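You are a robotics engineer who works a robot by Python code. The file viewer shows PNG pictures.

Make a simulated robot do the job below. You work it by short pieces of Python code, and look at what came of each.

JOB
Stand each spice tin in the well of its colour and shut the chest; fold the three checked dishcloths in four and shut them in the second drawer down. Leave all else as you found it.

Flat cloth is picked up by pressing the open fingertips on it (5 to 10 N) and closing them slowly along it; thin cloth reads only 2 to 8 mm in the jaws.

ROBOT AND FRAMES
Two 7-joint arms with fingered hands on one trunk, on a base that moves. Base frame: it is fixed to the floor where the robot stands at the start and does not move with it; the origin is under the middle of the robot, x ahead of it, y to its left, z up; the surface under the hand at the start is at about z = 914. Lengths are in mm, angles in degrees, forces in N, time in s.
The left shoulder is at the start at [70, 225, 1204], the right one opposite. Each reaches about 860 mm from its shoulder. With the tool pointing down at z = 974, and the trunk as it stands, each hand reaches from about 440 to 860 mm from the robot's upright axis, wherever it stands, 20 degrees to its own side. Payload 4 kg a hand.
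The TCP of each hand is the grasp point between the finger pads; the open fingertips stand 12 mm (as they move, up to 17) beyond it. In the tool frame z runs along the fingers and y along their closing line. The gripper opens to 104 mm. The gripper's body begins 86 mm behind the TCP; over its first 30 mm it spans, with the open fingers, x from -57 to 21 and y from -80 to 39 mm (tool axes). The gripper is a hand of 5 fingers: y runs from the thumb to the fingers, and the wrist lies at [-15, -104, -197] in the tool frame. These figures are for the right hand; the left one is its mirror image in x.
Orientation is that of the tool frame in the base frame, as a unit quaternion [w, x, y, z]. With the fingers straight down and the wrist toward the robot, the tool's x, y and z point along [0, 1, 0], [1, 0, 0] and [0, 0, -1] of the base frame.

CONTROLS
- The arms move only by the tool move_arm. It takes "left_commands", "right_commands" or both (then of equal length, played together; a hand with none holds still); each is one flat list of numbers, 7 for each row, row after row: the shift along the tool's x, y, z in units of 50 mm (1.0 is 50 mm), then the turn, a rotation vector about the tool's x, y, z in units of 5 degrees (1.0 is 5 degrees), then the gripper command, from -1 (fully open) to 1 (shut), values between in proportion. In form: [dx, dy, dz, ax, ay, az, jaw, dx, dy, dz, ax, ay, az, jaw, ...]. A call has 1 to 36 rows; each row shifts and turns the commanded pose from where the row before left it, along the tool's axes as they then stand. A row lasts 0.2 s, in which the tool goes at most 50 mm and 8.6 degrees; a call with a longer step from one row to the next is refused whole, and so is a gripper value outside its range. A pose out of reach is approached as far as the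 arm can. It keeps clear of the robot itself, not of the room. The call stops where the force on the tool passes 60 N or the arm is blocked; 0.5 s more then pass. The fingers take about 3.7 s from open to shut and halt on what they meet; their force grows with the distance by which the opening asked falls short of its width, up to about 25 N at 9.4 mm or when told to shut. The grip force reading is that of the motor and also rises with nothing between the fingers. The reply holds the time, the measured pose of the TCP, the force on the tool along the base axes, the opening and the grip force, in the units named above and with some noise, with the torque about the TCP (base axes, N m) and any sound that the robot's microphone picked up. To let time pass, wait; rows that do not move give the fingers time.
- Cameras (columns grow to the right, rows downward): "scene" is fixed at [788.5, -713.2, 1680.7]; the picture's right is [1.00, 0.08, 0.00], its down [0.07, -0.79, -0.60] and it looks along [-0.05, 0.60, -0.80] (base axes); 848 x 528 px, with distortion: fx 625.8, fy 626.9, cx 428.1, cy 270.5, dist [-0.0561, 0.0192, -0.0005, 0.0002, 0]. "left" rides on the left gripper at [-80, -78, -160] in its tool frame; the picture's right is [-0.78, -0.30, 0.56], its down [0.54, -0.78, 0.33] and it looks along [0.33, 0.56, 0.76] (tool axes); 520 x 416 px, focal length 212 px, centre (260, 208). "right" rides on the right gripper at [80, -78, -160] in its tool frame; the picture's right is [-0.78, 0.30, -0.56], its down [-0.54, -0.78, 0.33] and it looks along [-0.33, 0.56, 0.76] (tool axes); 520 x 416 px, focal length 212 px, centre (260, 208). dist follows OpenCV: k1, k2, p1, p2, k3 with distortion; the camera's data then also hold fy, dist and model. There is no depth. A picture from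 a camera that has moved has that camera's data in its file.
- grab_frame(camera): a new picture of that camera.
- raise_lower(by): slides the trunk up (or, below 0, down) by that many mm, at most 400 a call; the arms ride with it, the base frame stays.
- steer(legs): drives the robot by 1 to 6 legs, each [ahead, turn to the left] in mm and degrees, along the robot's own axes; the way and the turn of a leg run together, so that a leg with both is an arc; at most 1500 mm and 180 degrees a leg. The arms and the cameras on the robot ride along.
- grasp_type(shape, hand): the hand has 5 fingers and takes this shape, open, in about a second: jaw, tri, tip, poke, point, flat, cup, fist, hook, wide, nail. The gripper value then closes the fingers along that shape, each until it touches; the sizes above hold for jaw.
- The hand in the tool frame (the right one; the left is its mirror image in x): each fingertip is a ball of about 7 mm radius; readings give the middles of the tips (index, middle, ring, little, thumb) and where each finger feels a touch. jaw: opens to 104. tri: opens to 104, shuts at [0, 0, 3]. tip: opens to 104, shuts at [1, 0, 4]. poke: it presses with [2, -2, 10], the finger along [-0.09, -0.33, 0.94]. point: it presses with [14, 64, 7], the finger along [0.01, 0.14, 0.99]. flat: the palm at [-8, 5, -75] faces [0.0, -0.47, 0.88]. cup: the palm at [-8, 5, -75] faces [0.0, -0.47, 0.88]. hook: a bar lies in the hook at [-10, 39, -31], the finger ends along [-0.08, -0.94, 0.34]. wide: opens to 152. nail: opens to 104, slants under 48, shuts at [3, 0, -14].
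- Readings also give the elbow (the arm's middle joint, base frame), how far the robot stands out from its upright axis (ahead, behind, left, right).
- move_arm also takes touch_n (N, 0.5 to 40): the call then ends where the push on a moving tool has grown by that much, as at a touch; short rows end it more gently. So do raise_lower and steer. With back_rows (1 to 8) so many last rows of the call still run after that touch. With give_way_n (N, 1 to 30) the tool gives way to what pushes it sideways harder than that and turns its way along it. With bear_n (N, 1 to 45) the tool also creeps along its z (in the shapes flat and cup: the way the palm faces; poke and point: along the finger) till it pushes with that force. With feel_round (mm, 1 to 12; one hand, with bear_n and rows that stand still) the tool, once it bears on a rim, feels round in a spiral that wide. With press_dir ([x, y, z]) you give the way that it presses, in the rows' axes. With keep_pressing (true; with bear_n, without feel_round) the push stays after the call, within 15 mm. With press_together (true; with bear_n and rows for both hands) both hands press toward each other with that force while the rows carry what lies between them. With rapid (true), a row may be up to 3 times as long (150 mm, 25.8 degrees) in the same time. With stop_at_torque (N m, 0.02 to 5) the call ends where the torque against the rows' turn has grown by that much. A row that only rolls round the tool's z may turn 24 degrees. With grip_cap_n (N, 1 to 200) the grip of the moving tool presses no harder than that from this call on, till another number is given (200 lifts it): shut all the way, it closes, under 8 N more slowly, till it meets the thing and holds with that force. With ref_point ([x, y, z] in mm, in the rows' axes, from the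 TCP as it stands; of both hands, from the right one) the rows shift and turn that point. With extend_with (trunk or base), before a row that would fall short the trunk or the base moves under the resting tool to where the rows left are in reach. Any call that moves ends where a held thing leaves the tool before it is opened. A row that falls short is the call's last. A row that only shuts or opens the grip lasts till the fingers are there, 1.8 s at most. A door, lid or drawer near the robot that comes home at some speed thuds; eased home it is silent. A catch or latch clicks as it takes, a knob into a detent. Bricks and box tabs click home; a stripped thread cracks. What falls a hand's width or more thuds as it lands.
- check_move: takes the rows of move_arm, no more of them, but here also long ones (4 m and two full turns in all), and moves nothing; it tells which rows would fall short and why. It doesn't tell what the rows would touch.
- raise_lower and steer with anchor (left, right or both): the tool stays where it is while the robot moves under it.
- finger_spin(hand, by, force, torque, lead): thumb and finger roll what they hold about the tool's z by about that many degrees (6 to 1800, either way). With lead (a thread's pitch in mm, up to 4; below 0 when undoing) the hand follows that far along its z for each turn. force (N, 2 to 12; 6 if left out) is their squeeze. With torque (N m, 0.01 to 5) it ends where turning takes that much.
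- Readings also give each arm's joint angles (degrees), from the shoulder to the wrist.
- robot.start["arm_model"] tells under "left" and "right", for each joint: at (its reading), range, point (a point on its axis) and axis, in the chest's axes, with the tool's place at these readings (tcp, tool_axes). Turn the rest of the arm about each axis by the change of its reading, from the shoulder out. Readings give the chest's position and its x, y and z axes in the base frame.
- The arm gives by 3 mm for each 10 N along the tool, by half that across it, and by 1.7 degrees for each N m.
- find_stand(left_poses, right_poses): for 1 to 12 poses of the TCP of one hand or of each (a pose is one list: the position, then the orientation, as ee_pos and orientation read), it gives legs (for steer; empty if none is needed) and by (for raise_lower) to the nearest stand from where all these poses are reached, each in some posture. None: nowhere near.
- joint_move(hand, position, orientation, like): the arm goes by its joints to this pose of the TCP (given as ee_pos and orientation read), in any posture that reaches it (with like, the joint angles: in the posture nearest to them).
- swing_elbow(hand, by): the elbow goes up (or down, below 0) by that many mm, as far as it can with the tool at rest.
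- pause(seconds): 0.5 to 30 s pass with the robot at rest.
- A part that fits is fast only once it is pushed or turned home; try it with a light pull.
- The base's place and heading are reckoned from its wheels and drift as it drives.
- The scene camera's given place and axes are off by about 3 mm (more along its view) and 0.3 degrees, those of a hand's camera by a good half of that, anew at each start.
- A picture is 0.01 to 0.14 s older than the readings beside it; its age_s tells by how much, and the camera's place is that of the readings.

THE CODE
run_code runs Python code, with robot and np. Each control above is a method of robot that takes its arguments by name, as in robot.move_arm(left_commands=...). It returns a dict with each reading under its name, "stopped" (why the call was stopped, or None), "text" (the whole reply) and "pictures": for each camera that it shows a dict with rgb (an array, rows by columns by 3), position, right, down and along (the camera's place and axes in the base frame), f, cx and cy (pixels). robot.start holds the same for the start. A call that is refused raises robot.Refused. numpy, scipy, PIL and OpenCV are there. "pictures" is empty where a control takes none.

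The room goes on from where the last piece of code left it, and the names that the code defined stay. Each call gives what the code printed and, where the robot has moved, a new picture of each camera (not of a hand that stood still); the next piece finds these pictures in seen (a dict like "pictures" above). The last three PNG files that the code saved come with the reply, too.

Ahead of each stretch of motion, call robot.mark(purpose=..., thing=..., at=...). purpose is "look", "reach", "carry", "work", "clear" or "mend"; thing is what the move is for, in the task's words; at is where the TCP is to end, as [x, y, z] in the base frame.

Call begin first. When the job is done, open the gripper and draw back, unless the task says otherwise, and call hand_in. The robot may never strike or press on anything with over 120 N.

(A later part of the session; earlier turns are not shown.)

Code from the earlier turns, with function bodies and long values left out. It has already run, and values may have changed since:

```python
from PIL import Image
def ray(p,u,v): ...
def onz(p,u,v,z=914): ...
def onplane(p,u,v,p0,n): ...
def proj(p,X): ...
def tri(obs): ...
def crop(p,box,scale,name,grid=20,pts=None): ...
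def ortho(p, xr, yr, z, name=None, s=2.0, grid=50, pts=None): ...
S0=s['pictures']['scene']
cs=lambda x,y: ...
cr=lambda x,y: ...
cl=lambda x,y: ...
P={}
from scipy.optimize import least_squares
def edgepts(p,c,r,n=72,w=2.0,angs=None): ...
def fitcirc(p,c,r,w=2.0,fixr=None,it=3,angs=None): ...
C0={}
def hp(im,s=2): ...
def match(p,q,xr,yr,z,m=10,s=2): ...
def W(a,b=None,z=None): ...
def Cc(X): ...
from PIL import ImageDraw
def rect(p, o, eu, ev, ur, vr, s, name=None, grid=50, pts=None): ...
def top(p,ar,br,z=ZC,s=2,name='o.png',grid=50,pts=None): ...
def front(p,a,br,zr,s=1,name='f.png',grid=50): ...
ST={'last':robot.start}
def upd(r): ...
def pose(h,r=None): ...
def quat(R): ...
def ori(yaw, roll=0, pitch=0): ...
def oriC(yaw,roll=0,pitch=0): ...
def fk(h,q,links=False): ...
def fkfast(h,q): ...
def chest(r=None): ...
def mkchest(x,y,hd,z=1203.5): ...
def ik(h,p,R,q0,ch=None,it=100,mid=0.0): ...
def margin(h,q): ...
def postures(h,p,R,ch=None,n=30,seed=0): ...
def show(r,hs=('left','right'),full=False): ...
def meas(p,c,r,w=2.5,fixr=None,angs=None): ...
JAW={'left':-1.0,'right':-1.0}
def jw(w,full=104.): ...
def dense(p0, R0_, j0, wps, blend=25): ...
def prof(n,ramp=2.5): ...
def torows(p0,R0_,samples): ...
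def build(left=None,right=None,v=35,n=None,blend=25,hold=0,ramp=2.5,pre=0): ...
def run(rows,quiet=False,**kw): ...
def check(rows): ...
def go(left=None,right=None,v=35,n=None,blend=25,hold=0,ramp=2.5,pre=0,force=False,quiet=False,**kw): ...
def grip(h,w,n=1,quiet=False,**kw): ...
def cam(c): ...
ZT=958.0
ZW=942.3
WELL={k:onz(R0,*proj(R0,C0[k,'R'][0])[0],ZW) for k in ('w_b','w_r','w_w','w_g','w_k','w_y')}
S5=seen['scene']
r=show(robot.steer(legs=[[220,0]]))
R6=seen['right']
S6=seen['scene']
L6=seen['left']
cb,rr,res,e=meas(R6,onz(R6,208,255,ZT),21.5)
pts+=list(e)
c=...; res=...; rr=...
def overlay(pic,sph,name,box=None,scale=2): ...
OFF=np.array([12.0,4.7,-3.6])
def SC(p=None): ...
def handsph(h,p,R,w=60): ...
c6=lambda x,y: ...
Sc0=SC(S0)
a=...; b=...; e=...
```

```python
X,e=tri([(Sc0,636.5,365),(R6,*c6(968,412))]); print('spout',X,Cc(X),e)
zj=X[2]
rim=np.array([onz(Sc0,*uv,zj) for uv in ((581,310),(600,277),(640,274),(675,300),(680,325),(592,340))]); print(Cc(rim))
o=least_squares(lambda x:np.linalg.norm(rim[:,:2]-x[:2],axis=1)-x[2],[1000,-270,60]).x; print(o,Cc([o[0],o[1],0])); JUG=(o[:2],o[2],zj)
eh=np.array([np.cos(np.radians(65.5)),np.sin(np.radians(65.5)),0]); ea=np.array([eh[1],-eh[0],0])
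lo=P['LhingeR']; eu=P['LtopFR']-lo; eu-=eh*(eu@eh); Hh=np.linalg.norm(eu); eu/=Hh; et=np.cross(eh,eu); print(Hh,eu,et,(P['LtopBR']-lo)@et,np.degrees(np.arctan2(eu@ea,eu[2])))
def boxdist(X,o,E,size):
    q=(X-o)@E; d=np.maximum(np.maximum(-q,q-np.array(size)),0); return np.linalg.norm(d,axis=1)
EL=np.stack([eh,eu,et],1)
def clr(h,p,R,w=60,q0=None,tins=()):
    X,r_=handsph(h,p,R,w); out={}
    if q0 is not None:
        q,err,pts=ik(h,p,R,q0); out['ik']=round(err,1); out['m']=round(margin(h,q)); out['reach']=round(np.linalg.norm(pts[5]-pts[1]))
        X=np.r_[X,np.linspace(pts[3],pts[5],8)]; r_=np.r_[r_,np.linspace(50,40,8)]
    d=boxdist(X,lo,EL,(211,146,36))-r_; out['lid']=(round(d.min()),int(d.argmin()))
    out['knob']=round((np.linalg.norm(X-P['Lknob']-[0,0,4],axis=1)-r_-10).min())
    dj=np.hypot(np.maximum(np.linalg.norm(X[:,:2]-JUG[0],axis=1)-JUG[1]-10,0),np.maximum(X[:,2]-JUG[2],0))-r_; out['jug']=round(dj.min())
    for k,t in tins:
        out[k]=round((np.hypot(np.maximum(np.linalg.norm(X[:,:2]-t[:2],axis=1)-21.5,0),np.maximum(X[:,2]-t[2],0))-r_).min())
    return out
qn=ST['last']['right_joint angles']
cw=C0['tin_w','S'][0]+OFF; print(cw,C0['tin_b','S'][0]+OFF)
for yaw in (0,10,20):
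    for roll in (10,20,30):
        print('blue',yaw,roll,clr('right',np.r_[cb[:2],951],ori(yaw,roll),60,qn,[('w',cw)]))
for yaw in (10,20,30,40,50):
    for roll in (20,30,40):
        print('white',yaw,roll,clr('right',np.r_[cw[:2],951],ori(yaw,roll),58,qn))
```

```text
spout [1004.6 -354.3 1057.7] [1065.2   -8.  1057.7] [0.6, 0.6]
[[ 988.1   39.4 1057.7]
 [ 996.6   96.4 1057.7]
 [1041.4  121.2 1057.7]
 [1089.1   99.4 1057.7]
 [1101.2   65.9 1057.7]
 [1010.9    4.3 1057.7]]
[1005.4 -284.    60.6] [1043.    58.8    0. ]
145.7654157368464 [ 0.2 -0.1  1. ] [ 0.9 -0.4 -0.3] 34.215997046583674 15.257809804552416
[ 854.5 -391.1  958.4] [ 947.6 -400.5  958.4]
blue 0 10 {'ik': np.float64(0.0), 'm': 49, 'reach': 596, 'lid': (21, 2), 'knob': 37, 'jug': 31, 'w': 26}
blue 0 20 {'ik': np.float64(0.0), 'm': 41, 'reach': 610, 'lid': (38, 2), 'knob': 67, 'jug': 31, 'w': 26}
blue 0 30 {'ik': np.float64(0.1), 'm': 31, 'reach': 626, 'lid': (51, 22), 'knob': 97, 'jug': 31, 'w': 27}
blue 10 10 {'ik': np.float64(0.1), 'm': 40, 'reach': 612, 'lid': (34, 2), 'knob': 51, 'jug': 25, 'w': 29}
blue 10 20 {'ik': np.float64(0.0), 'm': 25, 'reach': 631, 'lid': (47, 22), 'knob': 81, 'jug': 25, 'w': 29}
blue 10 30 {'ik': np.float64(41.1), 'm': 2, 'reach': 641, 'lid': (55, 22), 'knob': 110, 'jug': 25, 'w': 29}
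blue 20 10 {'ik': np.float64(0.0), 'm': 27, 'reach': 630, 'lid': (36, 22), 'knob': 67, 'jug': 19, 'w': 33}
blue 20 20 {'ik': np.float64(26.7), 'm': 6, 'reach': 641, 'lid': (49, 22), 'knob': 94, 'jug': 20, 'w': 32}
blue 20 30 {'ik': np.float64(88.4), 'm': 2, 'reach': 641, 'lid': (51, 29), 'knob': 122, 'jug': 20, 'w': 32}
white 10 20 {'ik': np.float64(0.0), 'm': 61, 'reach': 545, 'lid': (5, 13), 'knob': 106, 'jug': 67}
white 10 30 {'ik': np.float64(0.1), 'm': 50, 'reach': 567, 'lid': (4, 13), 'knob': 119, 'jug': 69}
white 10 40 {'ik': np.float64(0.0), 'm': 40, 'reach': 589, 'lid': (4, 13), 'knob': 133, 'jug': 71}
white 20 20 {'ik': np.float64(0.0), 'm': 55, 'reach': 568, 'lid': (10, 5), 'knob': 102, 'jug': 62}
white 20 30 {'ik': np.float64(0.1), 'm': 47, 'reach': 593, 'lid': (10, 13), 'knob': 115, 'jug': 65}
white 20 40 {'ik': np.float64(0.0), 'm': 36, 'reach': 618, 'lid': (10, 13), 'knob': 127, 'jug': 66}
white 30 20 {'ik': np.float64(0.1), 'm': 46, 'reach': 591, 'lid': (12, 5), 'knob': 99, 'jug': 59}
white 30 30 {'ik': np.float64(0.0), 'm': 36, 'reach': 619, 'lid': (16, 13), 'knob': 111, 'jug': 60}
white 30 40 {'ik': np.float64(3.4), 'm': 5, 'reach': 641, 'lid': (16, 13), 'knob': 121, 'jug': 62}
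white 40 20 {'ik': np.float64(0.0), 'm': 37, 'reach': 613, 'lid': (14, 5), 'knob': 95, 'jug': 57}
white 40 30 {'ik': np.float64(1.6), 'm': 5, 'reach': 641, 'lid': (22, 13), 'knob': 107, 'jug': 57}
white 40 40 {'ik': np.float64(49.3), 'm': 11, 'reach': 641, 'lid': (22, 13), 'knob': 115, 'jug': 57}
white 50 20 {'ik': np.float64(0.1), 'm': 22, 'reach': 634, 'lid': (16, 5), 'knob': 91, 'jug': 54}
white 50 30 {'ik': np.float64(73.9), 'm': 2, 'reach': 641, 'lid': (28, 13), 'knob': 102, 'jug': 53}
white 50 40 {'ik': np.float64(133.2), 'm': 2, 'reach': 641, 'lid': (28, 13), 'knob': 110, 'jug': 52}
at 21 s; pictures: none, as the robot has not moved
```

```python
CMD={}
_pose=pose
def start(h):
    p,R=_pose(h)
    if h in CMD and np.linalg.norm(CMD[h][0]-p)<12: return CMD[h]
    return p,R
def build(left=None,right=None,v=35,n=None,blend=25,hold=0,ramp=2.5,pre=0):
    fs={}
    for h,wps in (('left',left),('right',right)):
        if wps is None: continue
        p,R=start(h); fs[h]=(p,R)+dense(p,R,JAW[h],wps,blend)
    Lm=max(x[3] for x in fs.values())
    m=max(n or 1,1)
    while prof(m,ramp)[1]*Lm>v: m+=1
    t,_=prof(m,ramp); out={};sam={}
    for h,(p,R,f,L) in fs.items():
        sm=[f(L*u) for u in t]; sm=[(p,R,sm[0][2])]*pre+sm+[sm[-1]]*hold; sam[h]=sm; out[h]=torows(p,R,sm)
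    return out,sam
def go(left=None,right=None,v=35,n=None,blend=25,hold=0,ramp=2.5,pre=0,force=False,quiet=False,**kw):
    rows,sam=build(left,right,v,n,blend,hold,ramp,pre)
    if not check(rows) and not force: raise RuntimeError('out of reach')
    r=run(rows,quiet,**kw)
    for h in sam:
        CMD.pop(h,None)
        # under load the commanded pose, not the measured one, is where the next rows start
        if not r['stopped'] and 'bear_n' not in kw and 'give_way_n' not in kw and np.linalg.norm(sam[h][-1][0]-_pose(h)[0])>2.2 and np.linalg.norm(r[h+'_contact_force'])>2.5: CMD[h]=sam[h][-1][:2]
    return r
def pathclr(h,wps,w=60,tins=(),**kw):
    rows,sam=build(**{h:wps},**kw); q=ST['last'][h+'_joint angles']; res={}
    for p,R,j in sam[h]:
        o=clr(h,p,R,w,q,tins); q=ik(h,p,R,q)[0]
        for k,v_ in o.items():
            v_=v_[0] if isinstance(v_,tuple) else v_
            res[k]=(max if k in('ik','reach') else min)(res.get(k,v_),v_)
    return res,len(sam[h])
Rb=ori(5,18); pb=np.r_[cb[:2],951]
wp=[(pb+[8,-30,110],Rb,jw(62)),(pb-Rb[:,2]*40,Rb,None),(pb,Rb,None)]
print(pathclr('right',wp,tins=[('w',cw)],v=22))
print(clr('right',WELL['w_b']+[4.7,3.9,17],ori(20,18),58,qn,[('k',WELL['w_k']+[5,4,24])]))
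print(clr('right',WELL['w_w']+[4.7,3.9,17],ori(20,25),58,qn,[('k',WELL['w_k']+[5,4,24]),('b',WELL['w_b']+[5,4,24])]))
```

```text
({'ik': np.float64(0.1), 'm': 26, 'reach': 630, 'lid': 42, 'knob': 68, 'jug': 28, 'w': 28}, 14)
{'ik': np.float64(0.0), 'm': 32, 'reach': 391, 'lid': (59, 21), 'knob': 111, 'jug': 143, 'k': 63}
{'ik': np.float64(0.1), 'm': 32, 'reach': 392, 'lid': (53, 9), 'knob': 118, 'jug': 154, 'k': 16, 'b': 9}
at 21 s; pictures: none, as the robot has not moved
```

```python
r=go(right=wp,v=22)
G=cam('right'); p,R=pose('right')
c,rr,res,e=meas(G,cb,21.5,w=4); print(c,rr,res,'offset',c-p)
crop(G,(190,170,320,320),5,'c1.png',pts=e)
```

```text
t 24.0 stopped: None
 right: xyz[ 947.  -400.2  951.6] C[1025.7  -70.1  951.6] w=60.8 gf=0.1 F=[-1.0, -0.9, -1.7] T=[0.33, -0.22, -0.06] q=[ 75.  43. -66.  39.  98. -56. -13.] elbC=[ 653. -233. 1144.]
  | right joints allow a turn about the tool's z of: [80.0, -10.0]
[ 947.5 -400.8  958. ] 21.38794297707229 0.20474850999226743 offset [ 0.5 -0.6  6.4]
at 24 s; pictures: scene, right, c1.png
```

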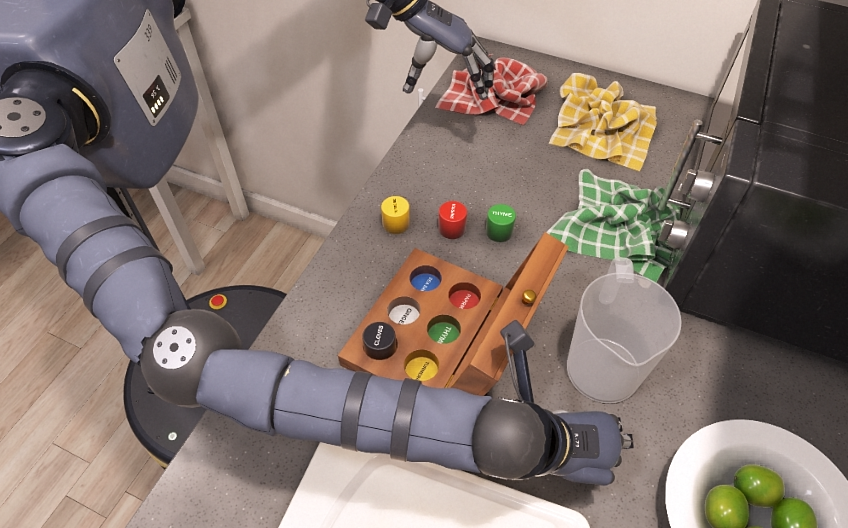

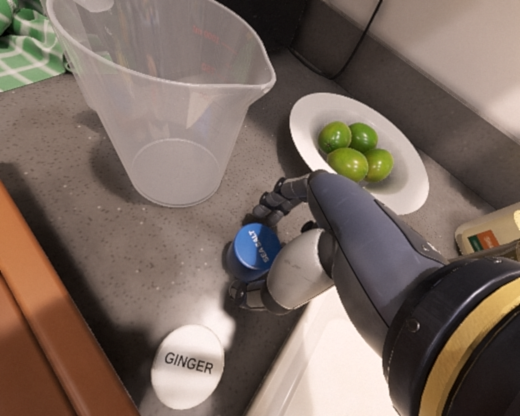

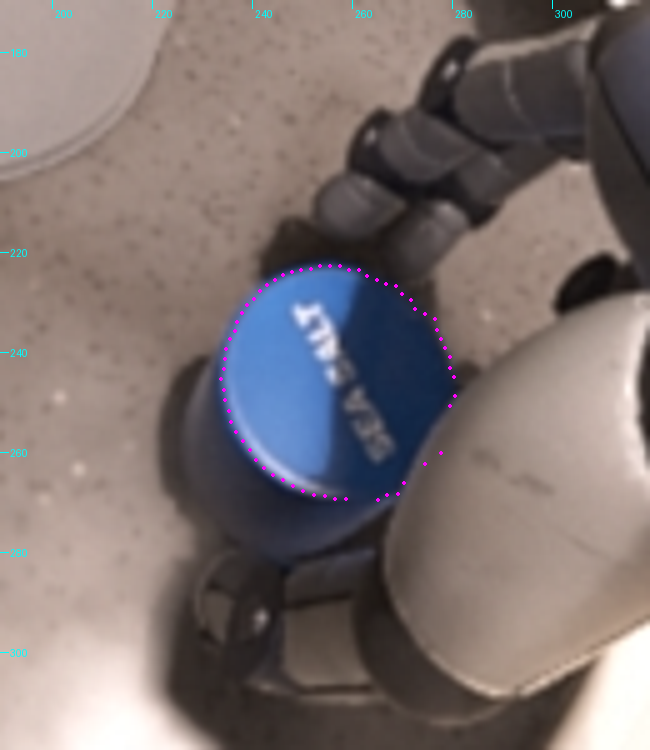

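```python
cw2,rr,res,e=meas(G,cw,21.5,w=4); print('white',cw2,rr,res)
Sx=SC()
for k in ('w_b','w_r','w_w','w_g'):
    WELL[k]=meas(Sx,C0[k,'S'][0]+OFF+[1,1,0],23.3)[0]; WELL[k]=onz(Sx,*proj(Sx,WELL[k])[0],ZW); print(k,WELL[k])
r=grip('right',None,grip_cap_n=12)
def inhand(h='right',top=6.5,name='c1.png',extra=None,ang=(70,230)):
    G=cam(h); p,R=pose(h)
    c,rr,res,e=meas(G,p+[0,0,top],21.4,w=3.5)
    b,rb,resb,eb=meas(G,c-[0,0,44],21.4,fixr=21.4,w=3,angs=np.radians(np.arange(*ang,5)))
    print('top',c-p,round(rr,2),round(res,2),'foot',b-p,round(resb,2))
    return G,c,b,list(e)+list(eb)
G,c,b,pts=inhand()
robot.mark(purpose='carry',thing='blue spice tin (sea salt)',at=[*WELL['w_b'][:2],959])
wb=WELL['w_b']
wp=[(pb+[0,-12,75],Rb,None),(W(930,-165,1035),ori(10,18),None),(W(800,-150,1035),ori(15,18),None),(np.r_[wb[:2],1025],ori(20,18),None),(np.r_[wb[:2],992],None,None)]
print(pathclr('right',wp,40,v=35,blend=40))
rows,sam=build(right=wp,v=35,blend=40)
print(min(boxdist(np.array([p,p-[0,0,37]]),lo,EL,(211,146,36)).min()-21.5 for p,_,_ in sam['right']))
```

```text
white [ 853.7 -392.2  958.4] 21.65705568797951 0.11499379948849854
w_b [ 750.5 -167.5  942.3]
w_r [ 808.9 -193.6  942.3]
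w_w [ 724.9 -225.9  942.3]
w_g [ 783.2 -252.   942.3]
t 25.9 stopped: None
 right: xyz[ 947.1 -400.1  951.8] C[1025.8  -70.   951.8] w=34.8 gf=9.5 F=[-1.0, -0.8, -1.7] T=[0.35, -0.22, -0.05] q=[ 75.  43. -66.  39.  98. -56. -13.] elbC=[ 654. -233. 1144.]
  | left_mean force: [-2.38, -0.16, -1.15]
  | right_mean force: [-1.0, -0.91, -1.68]
  | right_touch: [[6.3, 17.3, 3.4], [-7.2, 19.3, 4.6], -, -, [1.3, -23.5, 2.8]]
  | right joints allow a turn about the tool's z of: [80.0, -10.0]
top [-1.6 -0.5  6.5] 21.36 0.23 foot [ -2.2  -0.3 -37.5] 0.23
({'ik': np.float64(0.2), 'm': 31, 'reach': 617, 'lid': 32, 'knob': 75, 'jug': 33}, 20)
34.4370652207403
at 26 s; pictures: scene, right
```

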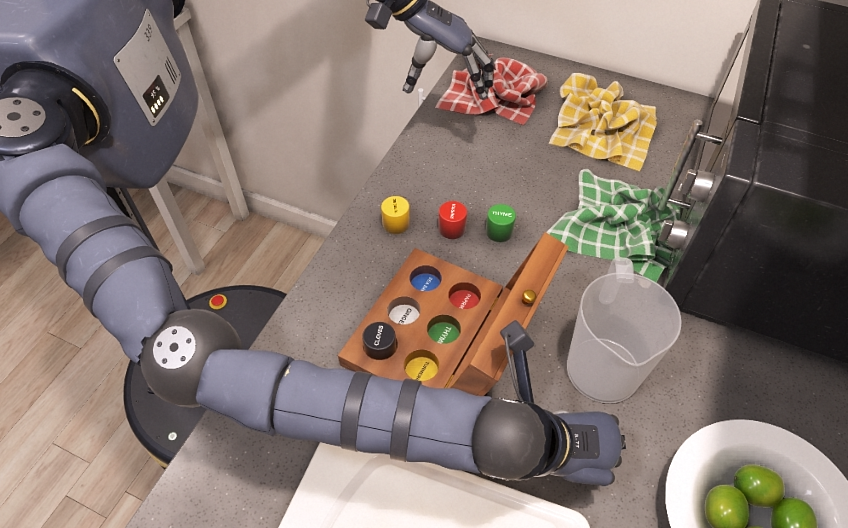

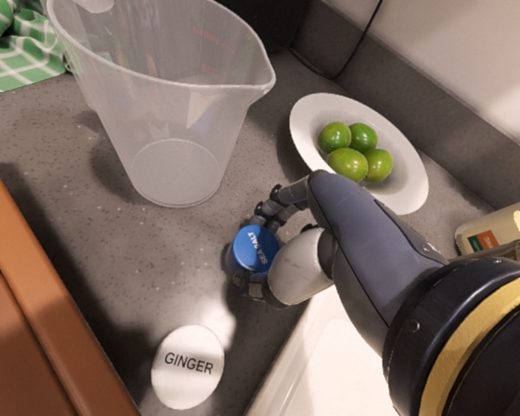

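```python
r=go(right=wp,v=35,blend=40)
G,c,b,pts=inhand(ang=(90,240))
for k in ('w_r','w_w'):
    cc,rr,res,e=meas(G,WELL[k],23); print(k,cc,round(rr,1),round(res,2),cc-WELL[k]); pts+=list(e)
cc,rr,res,e=meas(G,WELL['w_b'],23,fixr=23,angs=np.radians(np.arange(90,250,5))); print('wb',cc,res,'foot-well',b-cc); pts+=list(e)
crop(G,(190,170,320,330),6,'c1.png',pts=pts)
```

```text
t 30.4 stopped: None
 right: xyz[ 751.3 -166.   993.2] C[764.4  87.6 993.2] w=34.8 gf=12.0 F=[-1.1, 0.1, -1.2] T=[0.21, -0.14, -0.24] q=[ 70.  60. -71. 113.  75. -55.  39.] elbC=[ 604. -321. 1149.]
  | right_touch: [[6.8, 17.8, 3.2], [-8.0, 18.9, 4.9], -, -, [0.5, -24.0, 2.6]]
  | right joints allow a turn about the tool's z of: [150.0, -190.0]
top [-1.3 -0.8  6.5] 21.41 0.14 foot [ -1.5   0.5 -37.5] 0.14
w_r [ 807.3 -194.4  942.3] 22.9 0.21 [-1.5 -0.8  0. ]
w_w [ 722.6 -227.4  942.3] 23.4 0.15 [-2.3 -1.4  0. ]
wb [ 748.5 -168.1  942.3] 0.22344373293724448 foot-well [ 1.3  2.6 13.4]
at 30 s; pictures: scene, right, c1.png
```

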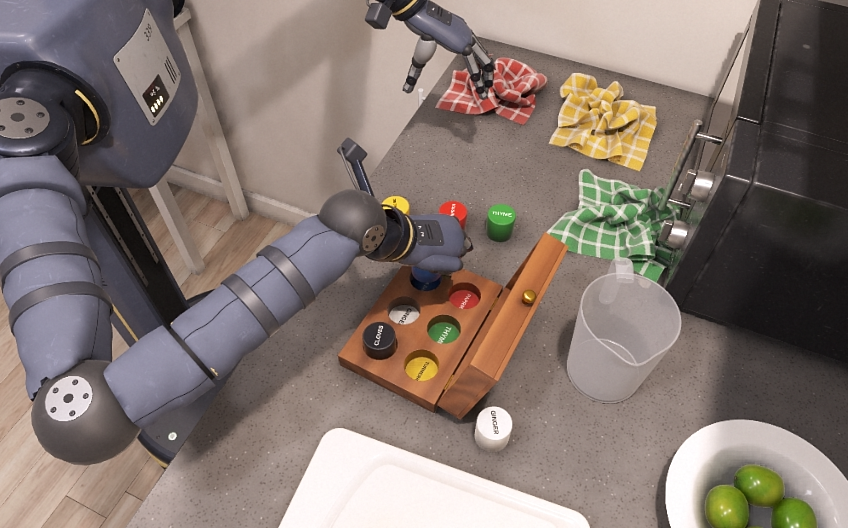

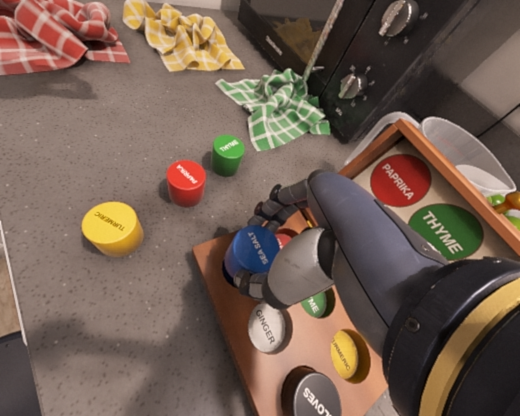

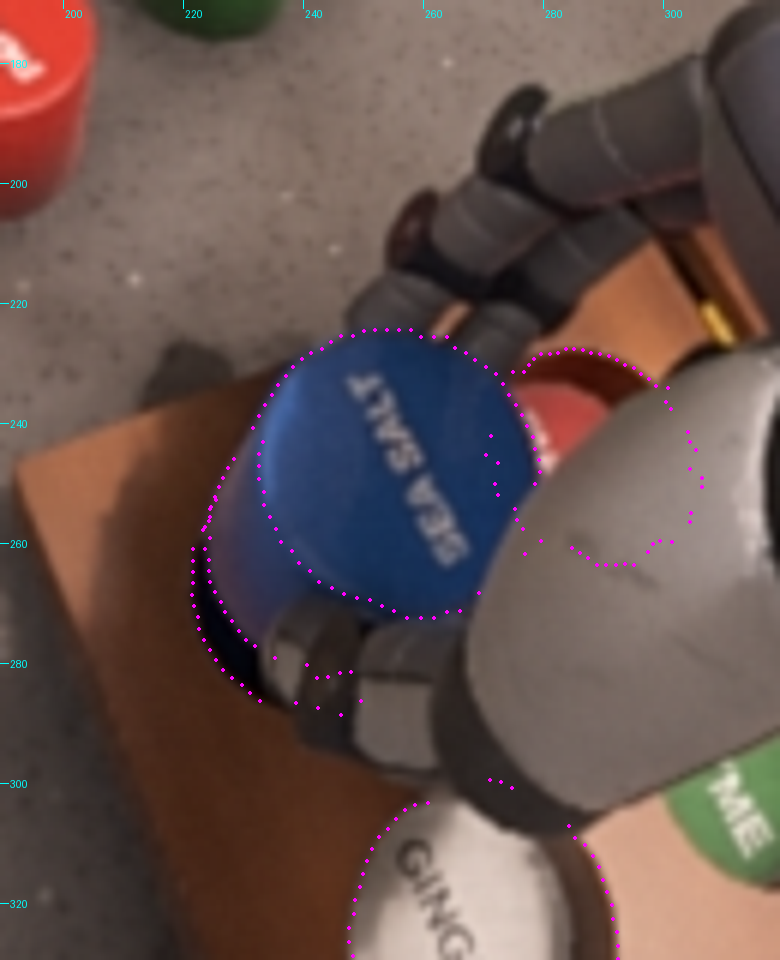

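```python
DW=np.array([-2.0,-1.0,0])
WELL['w_y']=WELL['w_g']+WELL['w_w']-WELL['w_b']; WELL['w_k']=2*WELL['w_w']-WELL['w_b']
for k in WELL: WELL[k]=WELL[k]+DW
def seat(xy,R,top):
    z=965.7-top
    r=go(right=[([*xy,z+25],R,None),([*xy,z-1.2],None,None)],v=4.5,blend=3,touch_n=7)
    p,_=pose('right'); ok=abs(p[2]-z)<2.5
    print('seated' if ok else 'NOT seated',p[2]-z); return ok
ok=seat([750.1,-168.6],ori(20,18),6.5)
if ok:
    robot.mark(purpose='clear',thing='blue spice tin (sea salt)',at=[750,-185,1020])
    grip('right',57,quiet=True)
    Rw=ori(30,25); pw=np.r_[cw2[:2],950.5]+np.array([1.0,0,0])-Rw[:,2]*np.array([1,1,0])*3
    wp=[(np.array([752,-180,1015]),None,None),(W(800,-160,1025),ori(25,22),None),(W(935,-165,1015),Rw,None),(pw-Rw[:,2]*35+[6,0,0],Rw,None),(pw,None,None)]
    print(pw,pathclr('right',wp,57,v=30,blend=35,tins=[('k',WELL['w_k']+[0,0,24])]))
```

```text
t 33.1 stopped: None
 right: xyz[ 750.4 -169.2  959.1] C[764.6  84.3 959.1] w=34.8 gf=12.3 F=[-0.6, -1.1, 2.5] T=[0.19, -0.06, -0.05] q=[ 66.  60. -72. 112.  71. -51.  38.] elbC=[ 601. -322. 1137.]
  | right_touch: [[6.9, 17.9, 3.5], [-7.8, 19.1, 4.6], -, -, [-0.3, -24.6, 3.4]]
  | right joints allow a turn about the tool's z of: [150.0, -190.0]
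seated -0.10000000000002274
[ 855.4 -393.3  950.5] ({'ik': np.float64(0.2), 'm': 32, 'reach': 621, 'lid': 19, 'knob': 79, 'jug': 60, 'k': 42}, 21)
at 35 s; pictures: scene, right
```

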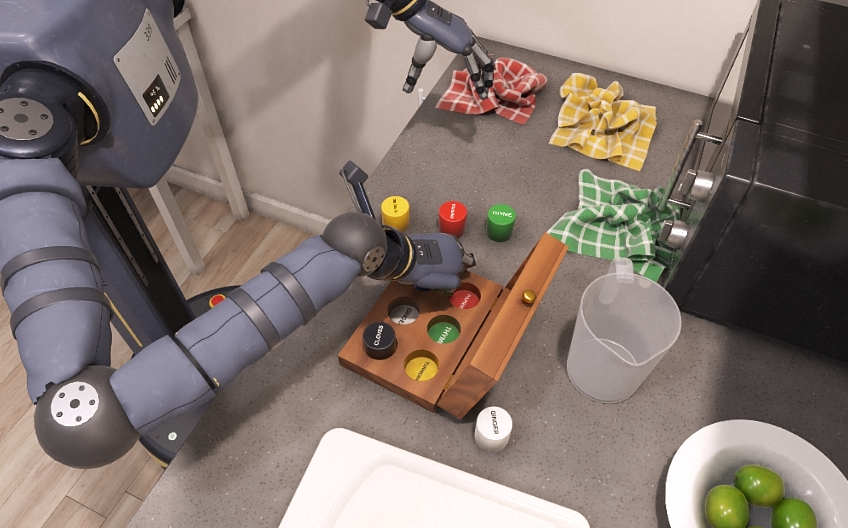

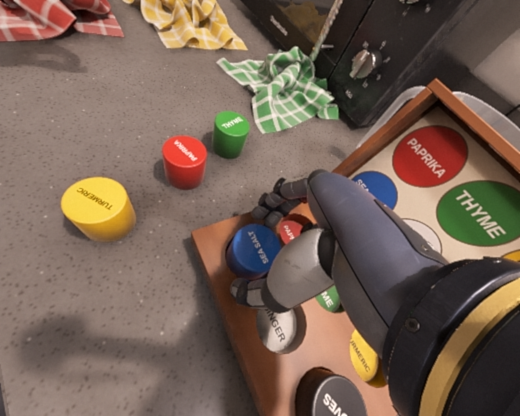

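```python
robot.mark(purpose='reach',thing='white spice tin (ginger)',at=list(map(float,pw)))
wp[0]=(wp[0][0],None,jw(58))
r=go(right=wp,v=30,blend=35)
G=cam('right'); p,R=pose('right')
c,rr,res,e=meas(G,cw2,21.5,w=4); print(c,rr,res,'offset',c-p, R.T@(c-[0,0,10]-p))
crop(G,(190,170,320,320),5,'c1.png',pts=e)
```

```text
t 39.3 stopped: None
 right: xyz[ 855.8 -393.2  950.7] C[937.2 -93.2 950.7] w=57.5 gf=0.0 F=[-1.9, -0.1, -1.0] T=[0.21, -0.39, -0.19] q=[ 70.  50. -64.  44. 114. -74. -36.] elbC=[ 634. -272. 1137.]
  | right joints allow a turn about the tool's z of: [130.0, -10.0]
[ 853.3 -391.4  958.4] 21.73133075853138 0.29529532287223503 offset [-2.5  1.8  7.7] [ 1.6 -1.2  3.3]
at 39 s; pictures: scene, right, c1.png
```

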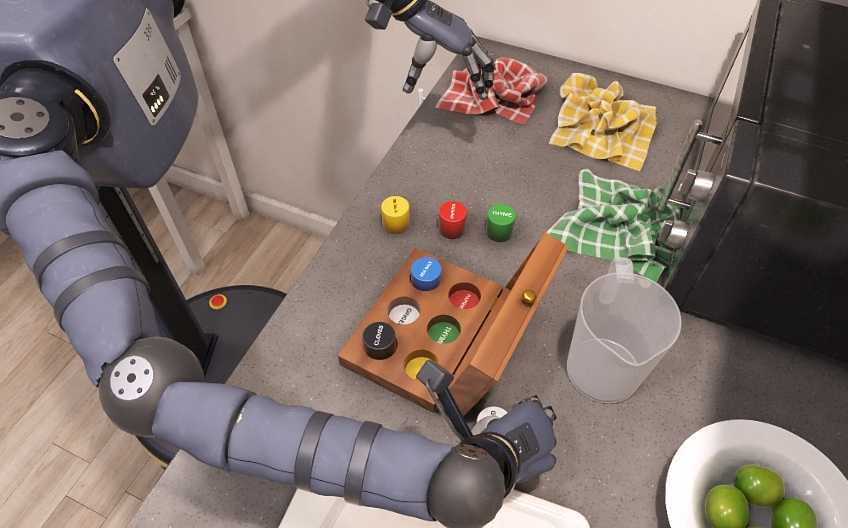

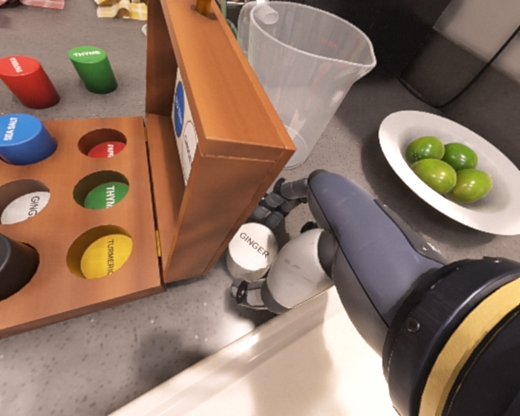

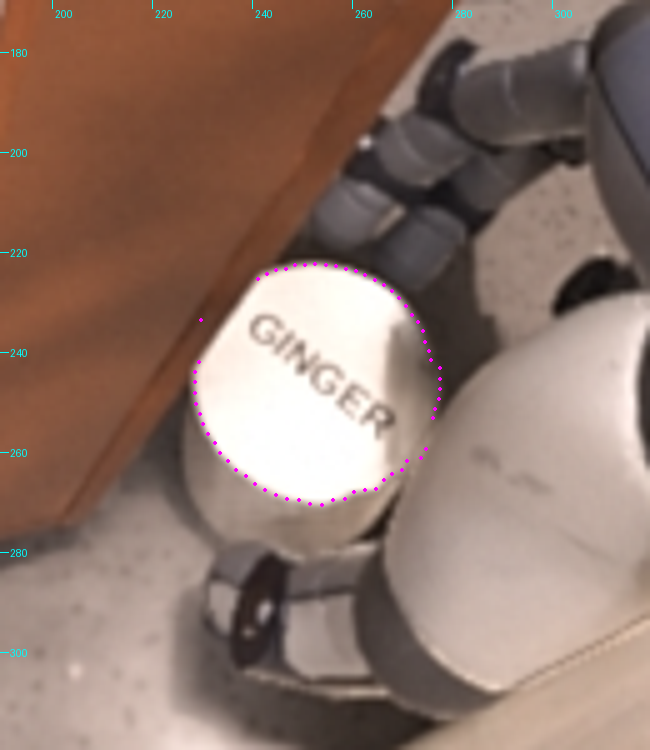

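```python
r=go(right=[([854.6,-392.2,950.5],None,jw(50))],n=2,quiet=True)
r=grip('right',None,grip_cap_n=12)
G,c,b,pts=inhand(top=7.4,ang=(100,240))
ww=WELL['w_w']; TK=[('k',WELL['w_k']+[0,0,24]),('b',WELL['w_b']+[0,0,24])]
for yaw in (0,5,10,15,20): print(yaw,clr('right',ww+[0,0,16],ori(yaw,25),55,qn,TK))
```

```text
t 41.5 stopped: None
 right: xyz[ 854.7 -392.7  950.3] C[936.  -93.  950.3] w=37.5 gf=11.8 F=[-1.8, -0.1, -1.2] T=[0.27, -0.39, -0.32] q=[ 70.  50. -63.  45. 114. -74. -36.] elbC=[ 633. -274. 1137.]
  | left_mean force: [-1.07, 0.36, -0.59]
  | right_mean force: [-1.79, -0.04, -1.2]
  | right_touch: [[7.0, 20.8, 3.3], [-7.8, 21.0, 3.2], -, -, [1.2, -21.4, 3.2]]
  | right joints allow a turn about the tool's z of: [130.0, -10.0]
top [0.2 1.8 7.4] 21.78 0.21 foot [  0.1   2.6 -36.6] 0.16
0 {'ik': np.float64(0.0), 'm': 22, 'reach': 348, 'lid': (59, 19), 'knob': 131, 'jug': 158, 'k': 15, 'b': 21}
5 {'ik': np.float64(0.0), 'm': 25, 'reach': 358, 'lid': (59, 19), 'knob': 128, 'jug': 156, 'k': 19, 'b': 18}
10 {'ik': np.float64(0.0), 'm': 27, 'reach': 370, 'lid': (59, 19), 'knob': 124, 'jug': 155, 'k': 20, 'b': 15}
15 {'ik': np.float64(0.2), 'm': 30, 'reach': 382, 'lid': (57, 9), 'knob': 122, 'jug': 155, 'k': 18, 'b': 12}
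20 {'ik': np.float64(0.1), 'm': 32, 'reach': 394, 'lid': (53, 9), 'knob': 119, 'jug': 155, 'k': 16, 'b': 9}
at 42 s; pictures: scene, right
```

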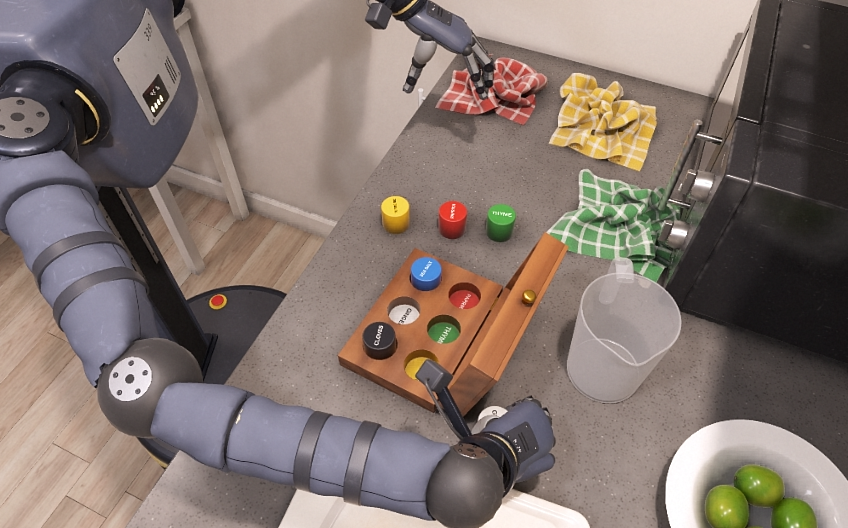

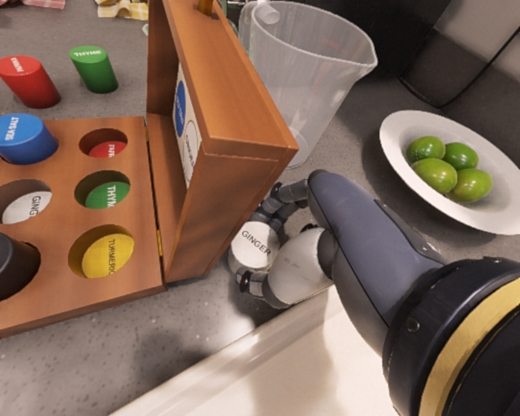

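```python
robot.mark(purpose='carry',thing='white spice tin (ginger)',at=[*map(float,ww[:2]),958])
Rp=ori(6,25)
wp=[(W(948,-120,995),None,None),(W(925,-170,1025),ori(24,25),None),(W(800,-155,1032),ori(14,25),None),(np.r_[ww[:2]+[-1,-2],1030],Rp,None),(np.r_[ww[:2]+[-1,-2],991],None,None)]
print(pathclr('right',wp,40,v=32,blend=30,tins=TK))
rows,sam=build(right=wp,v=32,blend=30)
print([round(boxdist(np.array([p+[0,0,7],p-[0,0,37]]),lo,EL,(211,146,36)).min()-21.5) for p,_,_ in sam['right']])
r=go(right=wp,v=32,blend=30)
G,c,b,pts=inhand(top=7.4,ang=(90,230))
for k in ('w_r','w_g'):
    cc,rr,res,e=meas(G,WELL[k],23); print(k,cc,round(rr,1),round(res,2),cc-WELL[k]); pts+=list(e)
cc,rr,res,e=meas(G,WELL['w_w'],23,fixr=23,w=1.5,angs=np.radians(np.arange(120,230,5))); print('ww',cc,res,'foot-well',b-cc,b-ww); pts+=list(e)
crop(G,(190,150,320,330),6,'c1.png',pts=pts)
```

```text
({'ik': np.float64(0.2), 'm': 24, 'reach': 615, 'lid': 20, 'knob': 99, 'jug': 68, 'k': 32, 'b': 29}, 17)
[14, 16, 20, 33, 45, 47, 47, 56, 63, 60, 64, 73, 83, 93, 95, 91, 90]
t 45.3 stopped: None
 right: xyz[ 721.3 -228.3  991.2] C[756.3  19.  991.2] w=37.2 gf=12.0 F=[-1.8, -0.7, -1.7] T=[0.28, -0.37, -0.24] q=[ 63.  75. -67. 120.  74. -47.  49.] elbC=[ 545. -380. 1164.]
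  | right_touch: [[7.1, 20.9, 3.7], [-7.6, 21.2, 3.8], -, -, [0.5, -20.8, 2.8]]
  | right joints allow a turn about the tool's z of: [140.0, -200.0]
top [0.9 1.9 7.4] 21.71 0.17 foot [  0.7   3.4 -36.6] 0.16
w_r [ 807.1 -194.6  942.3] 23.2 0.19 [ 0.3 -0.   0. ]
w_g [ 783.  -253.7  942.3] 21.4 0.32 [ 1.9 -0.6  0. ]
ww [ 723.1 -228.3  942.3] 0.21858906395987532 foot-well [-1.1  3.4 12.3] [-0.9  2.  12.3]
at 45 s; pictures: scene, right, c1.png
```

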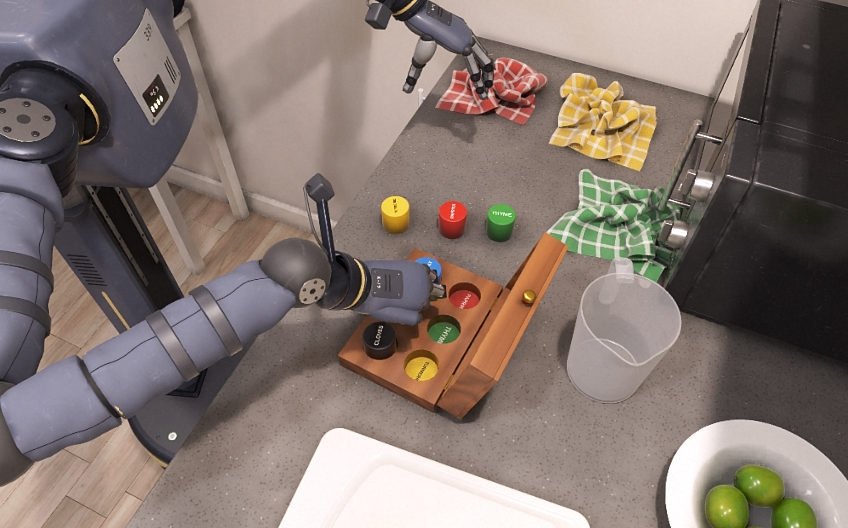

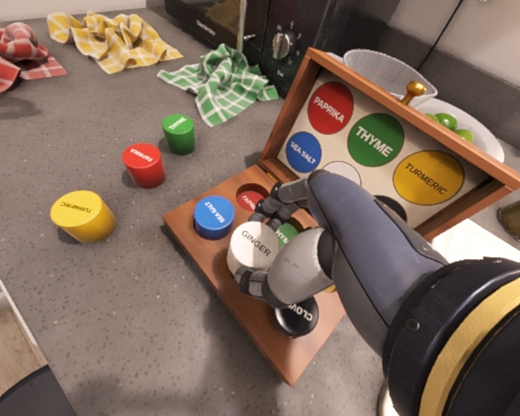

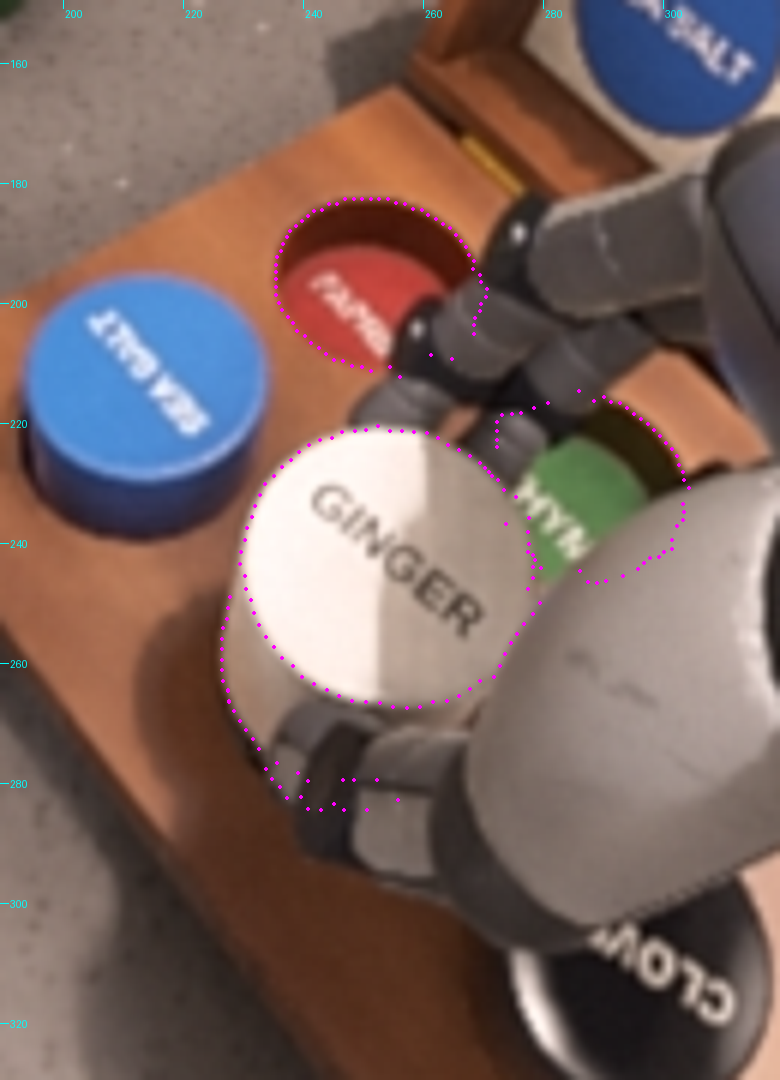

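```python
ok=seat([722.0,-230.1],Rp,7.4)
if ok:
    robot.mark(purpose='clear',thing='white spice tin (ginger)',at=[722,-240,1020])
    grip('right',55,quiet=True)
def liddist(X):
    t=6.5; Lh,Hh_,T_=211,146,36
    bs=[((0,0,0),(t,Hh_,T_)),((Lh-t,0,0),(t,Hh_,T_)),((0,0,0),(Lh,t,T_)),((0,Hh_-t,0),(Lh,t,T_)),((0,0,T_-t),(Lh,Hh_,t))]
    return np.min([boxdist(X,lo+np.array([-1.5,-1,0])+EL@np.array(o,float),EL,sz) for o,sz in bs],axis=0)
def clr(h,p,R,w=60,q0=None,tins=()):
    X,r_=handsph(h,p,R,w); out={}
    if q0 is not None:
        q,err,pts=ik(h,p,R,q0); out['ik']=round(float(err),1); out['m']=round(margin(h,q)); out['reach']=round(np.linalg.norm(pts[5]-pts[1]))
        X=np.r_[X,np.linspace(pts[3],pts[5],8)]; r_=np.r_[r_,np.linspace(50,40,8)]
    d=liddist(X)-r_; out['lid']=(round(d.min()),int(d.argmin()))
    for k,t in tins:
        out[k]=round((np.hypot(np.maximum(np.linalg.norm(X[:,:2]-t[:2],axis=1)-21.5,0),np.maximum(X[:,2]-t[2],0))-r_).min())
    return out
qn=ST['last']['right_joint angles']
up=np.array([0,0,23.4])
T=lambda *ks:[(k,WELL['w_'+k]+up) for k in ks]
for k,oth in (('y','kw'),('g','kwby'),('r','wbg')):
    for yaw in (0,10,20,30):
        print(k,yaw,clr('right',WELL['w_'+k]+[0,0,16.5],ori(yaw),55,qn,T(*oth)),clr('right',WELL['w_'+k]+[0,0,70],ori(yaw),55)['lid'])
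TIN={'g':np.array([854.5,-48.3,958]),'r':np.array([779.8,-48.3,958]),'y':np.array([688.4,-45.6,958])}
for k,oth in (('y','r'),('r','g'),('g','')):
    for yaw in (10,20,30,40,50):
        print(k,yaw,clr('right',TIN[k]-[0,0,7],ori(yaw),60,qn,[(o,TIN[o]) for o in oth]))
```

```text
t 47.6 stopped: None
 right: xyz[ 722.  -231.   958.1] C[757.9  16.6 958.1] w=37.2 gf=12.2 F=[-1.6, -1.1, -0.6] T=[0.39, -0.23, -0.13] q=[ 59.  74. -69. 119.  71. -43.  49.] elbC=[ 544. -381. 1156.]
  | right_touch: [[6.8, 21.2, 3.3], [-8.1, 21.4, 3.3], -, -, [0.8, -21.0, 3.1]]
  | right joints allow a turn about the tool's z of: [140.0, -200.0]
seated -0.20000000000004547
y 0 {'ik': 0.1, 'm': 28, 'reach': 375, 'lid': (6, 15), 'k': 6, 'w': 55} (32, 19)
y 10 {'ik': 0.1, 'm': 30, 'reach': 384, 'lid': (7, 15), 'k': 11, 'w': 61} (29, 21)
y 20 {'ik': 0.0, 'm': 33, 'reach': 397, 'lid': (10, 15), 'k': 16, 'w': 61} (27, 21)
y 30 {'ik': 0.0, 'm': 37, 'reach': 412, 'lid': (13, 15), 'k': 22, 'w': 55} (27, 9)
g 0 {'ik': 0.0, 'm': 31, 'reach': 389, 'lid': (7, 15), 'k': 28, 'w': 6, 'b': 55, 'y': 30} (32, 19)
g 10 {'ik': 0.0, 'm': 33, 'reach': 395, 'lid': (8, 15), 'k': 25, 'w': 11, 'b': 61, 'y': 24} (35, 19)
g 20 {'ik': 0.1, 'm': 35, 'reach': 405, 'lid': (10, 15), 'k': 24, 'w': 16, 'b': 61, 'y': 18} (32, 9)
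g 30 {'ik': 0.1, 'm': 38, 'reach': 418, 'lid': (14, 15), 'k': 24, 'w': 22, 'b': 55, 'y': 12} (28, 9)
r 0 {'ik': 0.0, 'm': 37, 'reach': 412, 'lid': (8, 15), 'w': 28, 'b': 6, 'g': 30} (28, 16)
r 10 {'ik': 0.2, 'm': 38, 'reach': 416, 'lid': (9, 15), 'w': 25, 'b': 11, 'g': 24} (27, 19)
r 20 {'ik': 0.0, 'm': 39, 'reach': 424, 'lid': (11, 15), 'w': 24, 'b': 16, 'g': 18} (27, 17)
r 30 {'ik': 0.0, 'm': 42, 'reach': 434, 'lid': (14, 15), 'w': 24, 'b': 22, 'g': 12} (29, 9)
y 10 {'ik': 0.0, 'm': 19, 'reach': 333, 'lid': (178, 21), 'r': 18}
y 20 {'ik': 0.0, 'm': 19, 'reach': 333, 'lid': (175, 21), 'r': 20}
y 30 {'ik': 0.0, 'm': 20, 'reach': 336, 'lid': (173, 21), 'r': 23}
y 40 {'ik': 0.0, 'm': 22, 'reach': 344, 'lid': (173, 21), 'r': 28}
y 50 {'ik': 0.0, 'm': 24, 'reach': 355, 'lid': (175, 21), 'r': 35}
r 10 {'ik': 0.0, 'm': 35, 'reach': 415, 'lid': (108, 21), 'g': 5}
r 20 {'ik': 0.0, 'm': 38, 'reach': 417, 'lid': (108, 21), 'g': 6}
r 30 {'ik': 0.0, 'm': 39, 'reach': 422, 'lid': (110, 21), 'g': 8}
r 40 {'ik': 0.0, 'm': 41, 'reach': 431, 'lid': (113, 21), 'g': 14}
r 50 {'ik': 0.0, 'm': 44, 'reach': 443, 'lid': (117, 6), 'g': 20}
g 10 {'ik': 0.0, 'm': 43, 'reach': 485, 'lid': (82, 9)}
g 20 {'ik': 0.0, 'm': 49, 'reach': 488, 'lid': (85, 9)}
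g 30 {'ik': 0.0, 'm': 51, 'reach': 494, 'lid': (85, 6)}
g 40 {'ik': 0.0, 'm': 52, 'reach': 503, 'lid': (82, 4)}
g 50 {'ik': 0.0, 'm': 51, 'reach': 516, 'lid': (77, 2)}
at 49 s; pictures: scene, right
```

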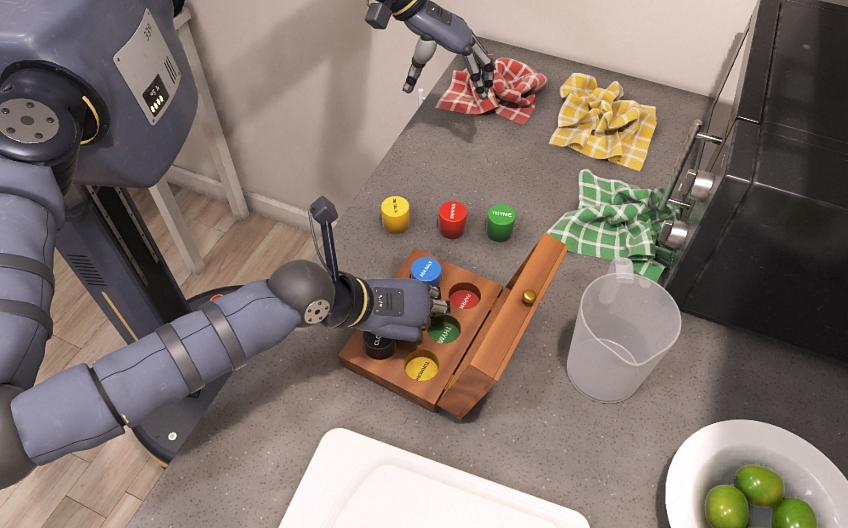

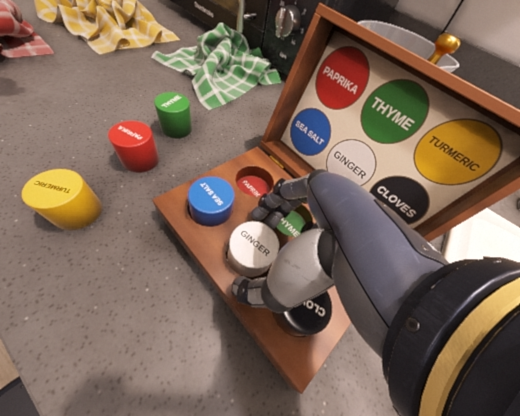

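```python
robot.mark(purpose='reach',thing='yellow spice tin (turmeric)',at=[688.4,-45.6,951])
ty=TIN['y']
wp=[([722,-242,1015],None,None),([700,-130,1030],ori(20,8),jw(62)),([ty[0],ty[1],1010],ori(27),None),([ty[0],ty[1],951],None,None)]
r=go(right=wp,left=[([765,215,1100],None,None),(None,None,None)],v=28,blend=35)
G=cam('right'); p,R=pose('right')
c,rr,res,e=meas(G,ty,21.5,w=4); print(c,rr,res,'offset',c-p)
for k in 'rg':
    cc,rr,res,e=meas(G,TIN[k],21.5,w=3); print(k,cc,rr,res)
```

```text
t 52.3 stopped: None
 left: xyz[ 765.8  215.5 1100.1] C[ 653.9  453.1 1100.1] w=103.8 gf=0.0 F=[-1.9, -0.3, 0.9] T=[0.08, -0.31, -0.02] q=[ 82.  52. -62. 115.  62. -92.  56.] elbC=[ 326.  616. 1183.]
 right: xyz[688.6 -45.1 949.9] C[665.8 181.5 949.9] w=61.8 gf=0.1 F=[-0.5, 0.4, -2.6] T=[0.25, -0.16, -0.09] q=[ 71.  38. -81. 124.  45. -76.  60.] elbC=[ 657. -209. 1120.]
  | left joints allow a turn about the tool's z of: [200.0, -140.0]
  | right joints allow a turn about the tool's z of: [110.0, -220.0]
[689.  -45.6 958. ] 21.480612129943143 0.20091165834451225 offset [ 0.4 -0.5  8.1]
r [776.8 -49.3 958. ] 18.794414479151893 0.31023633244016224
g [856.3 -49.  958. ] 22.77724156191291 0.3663245454823608
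at 52 s; pictures: scene, right, left
```

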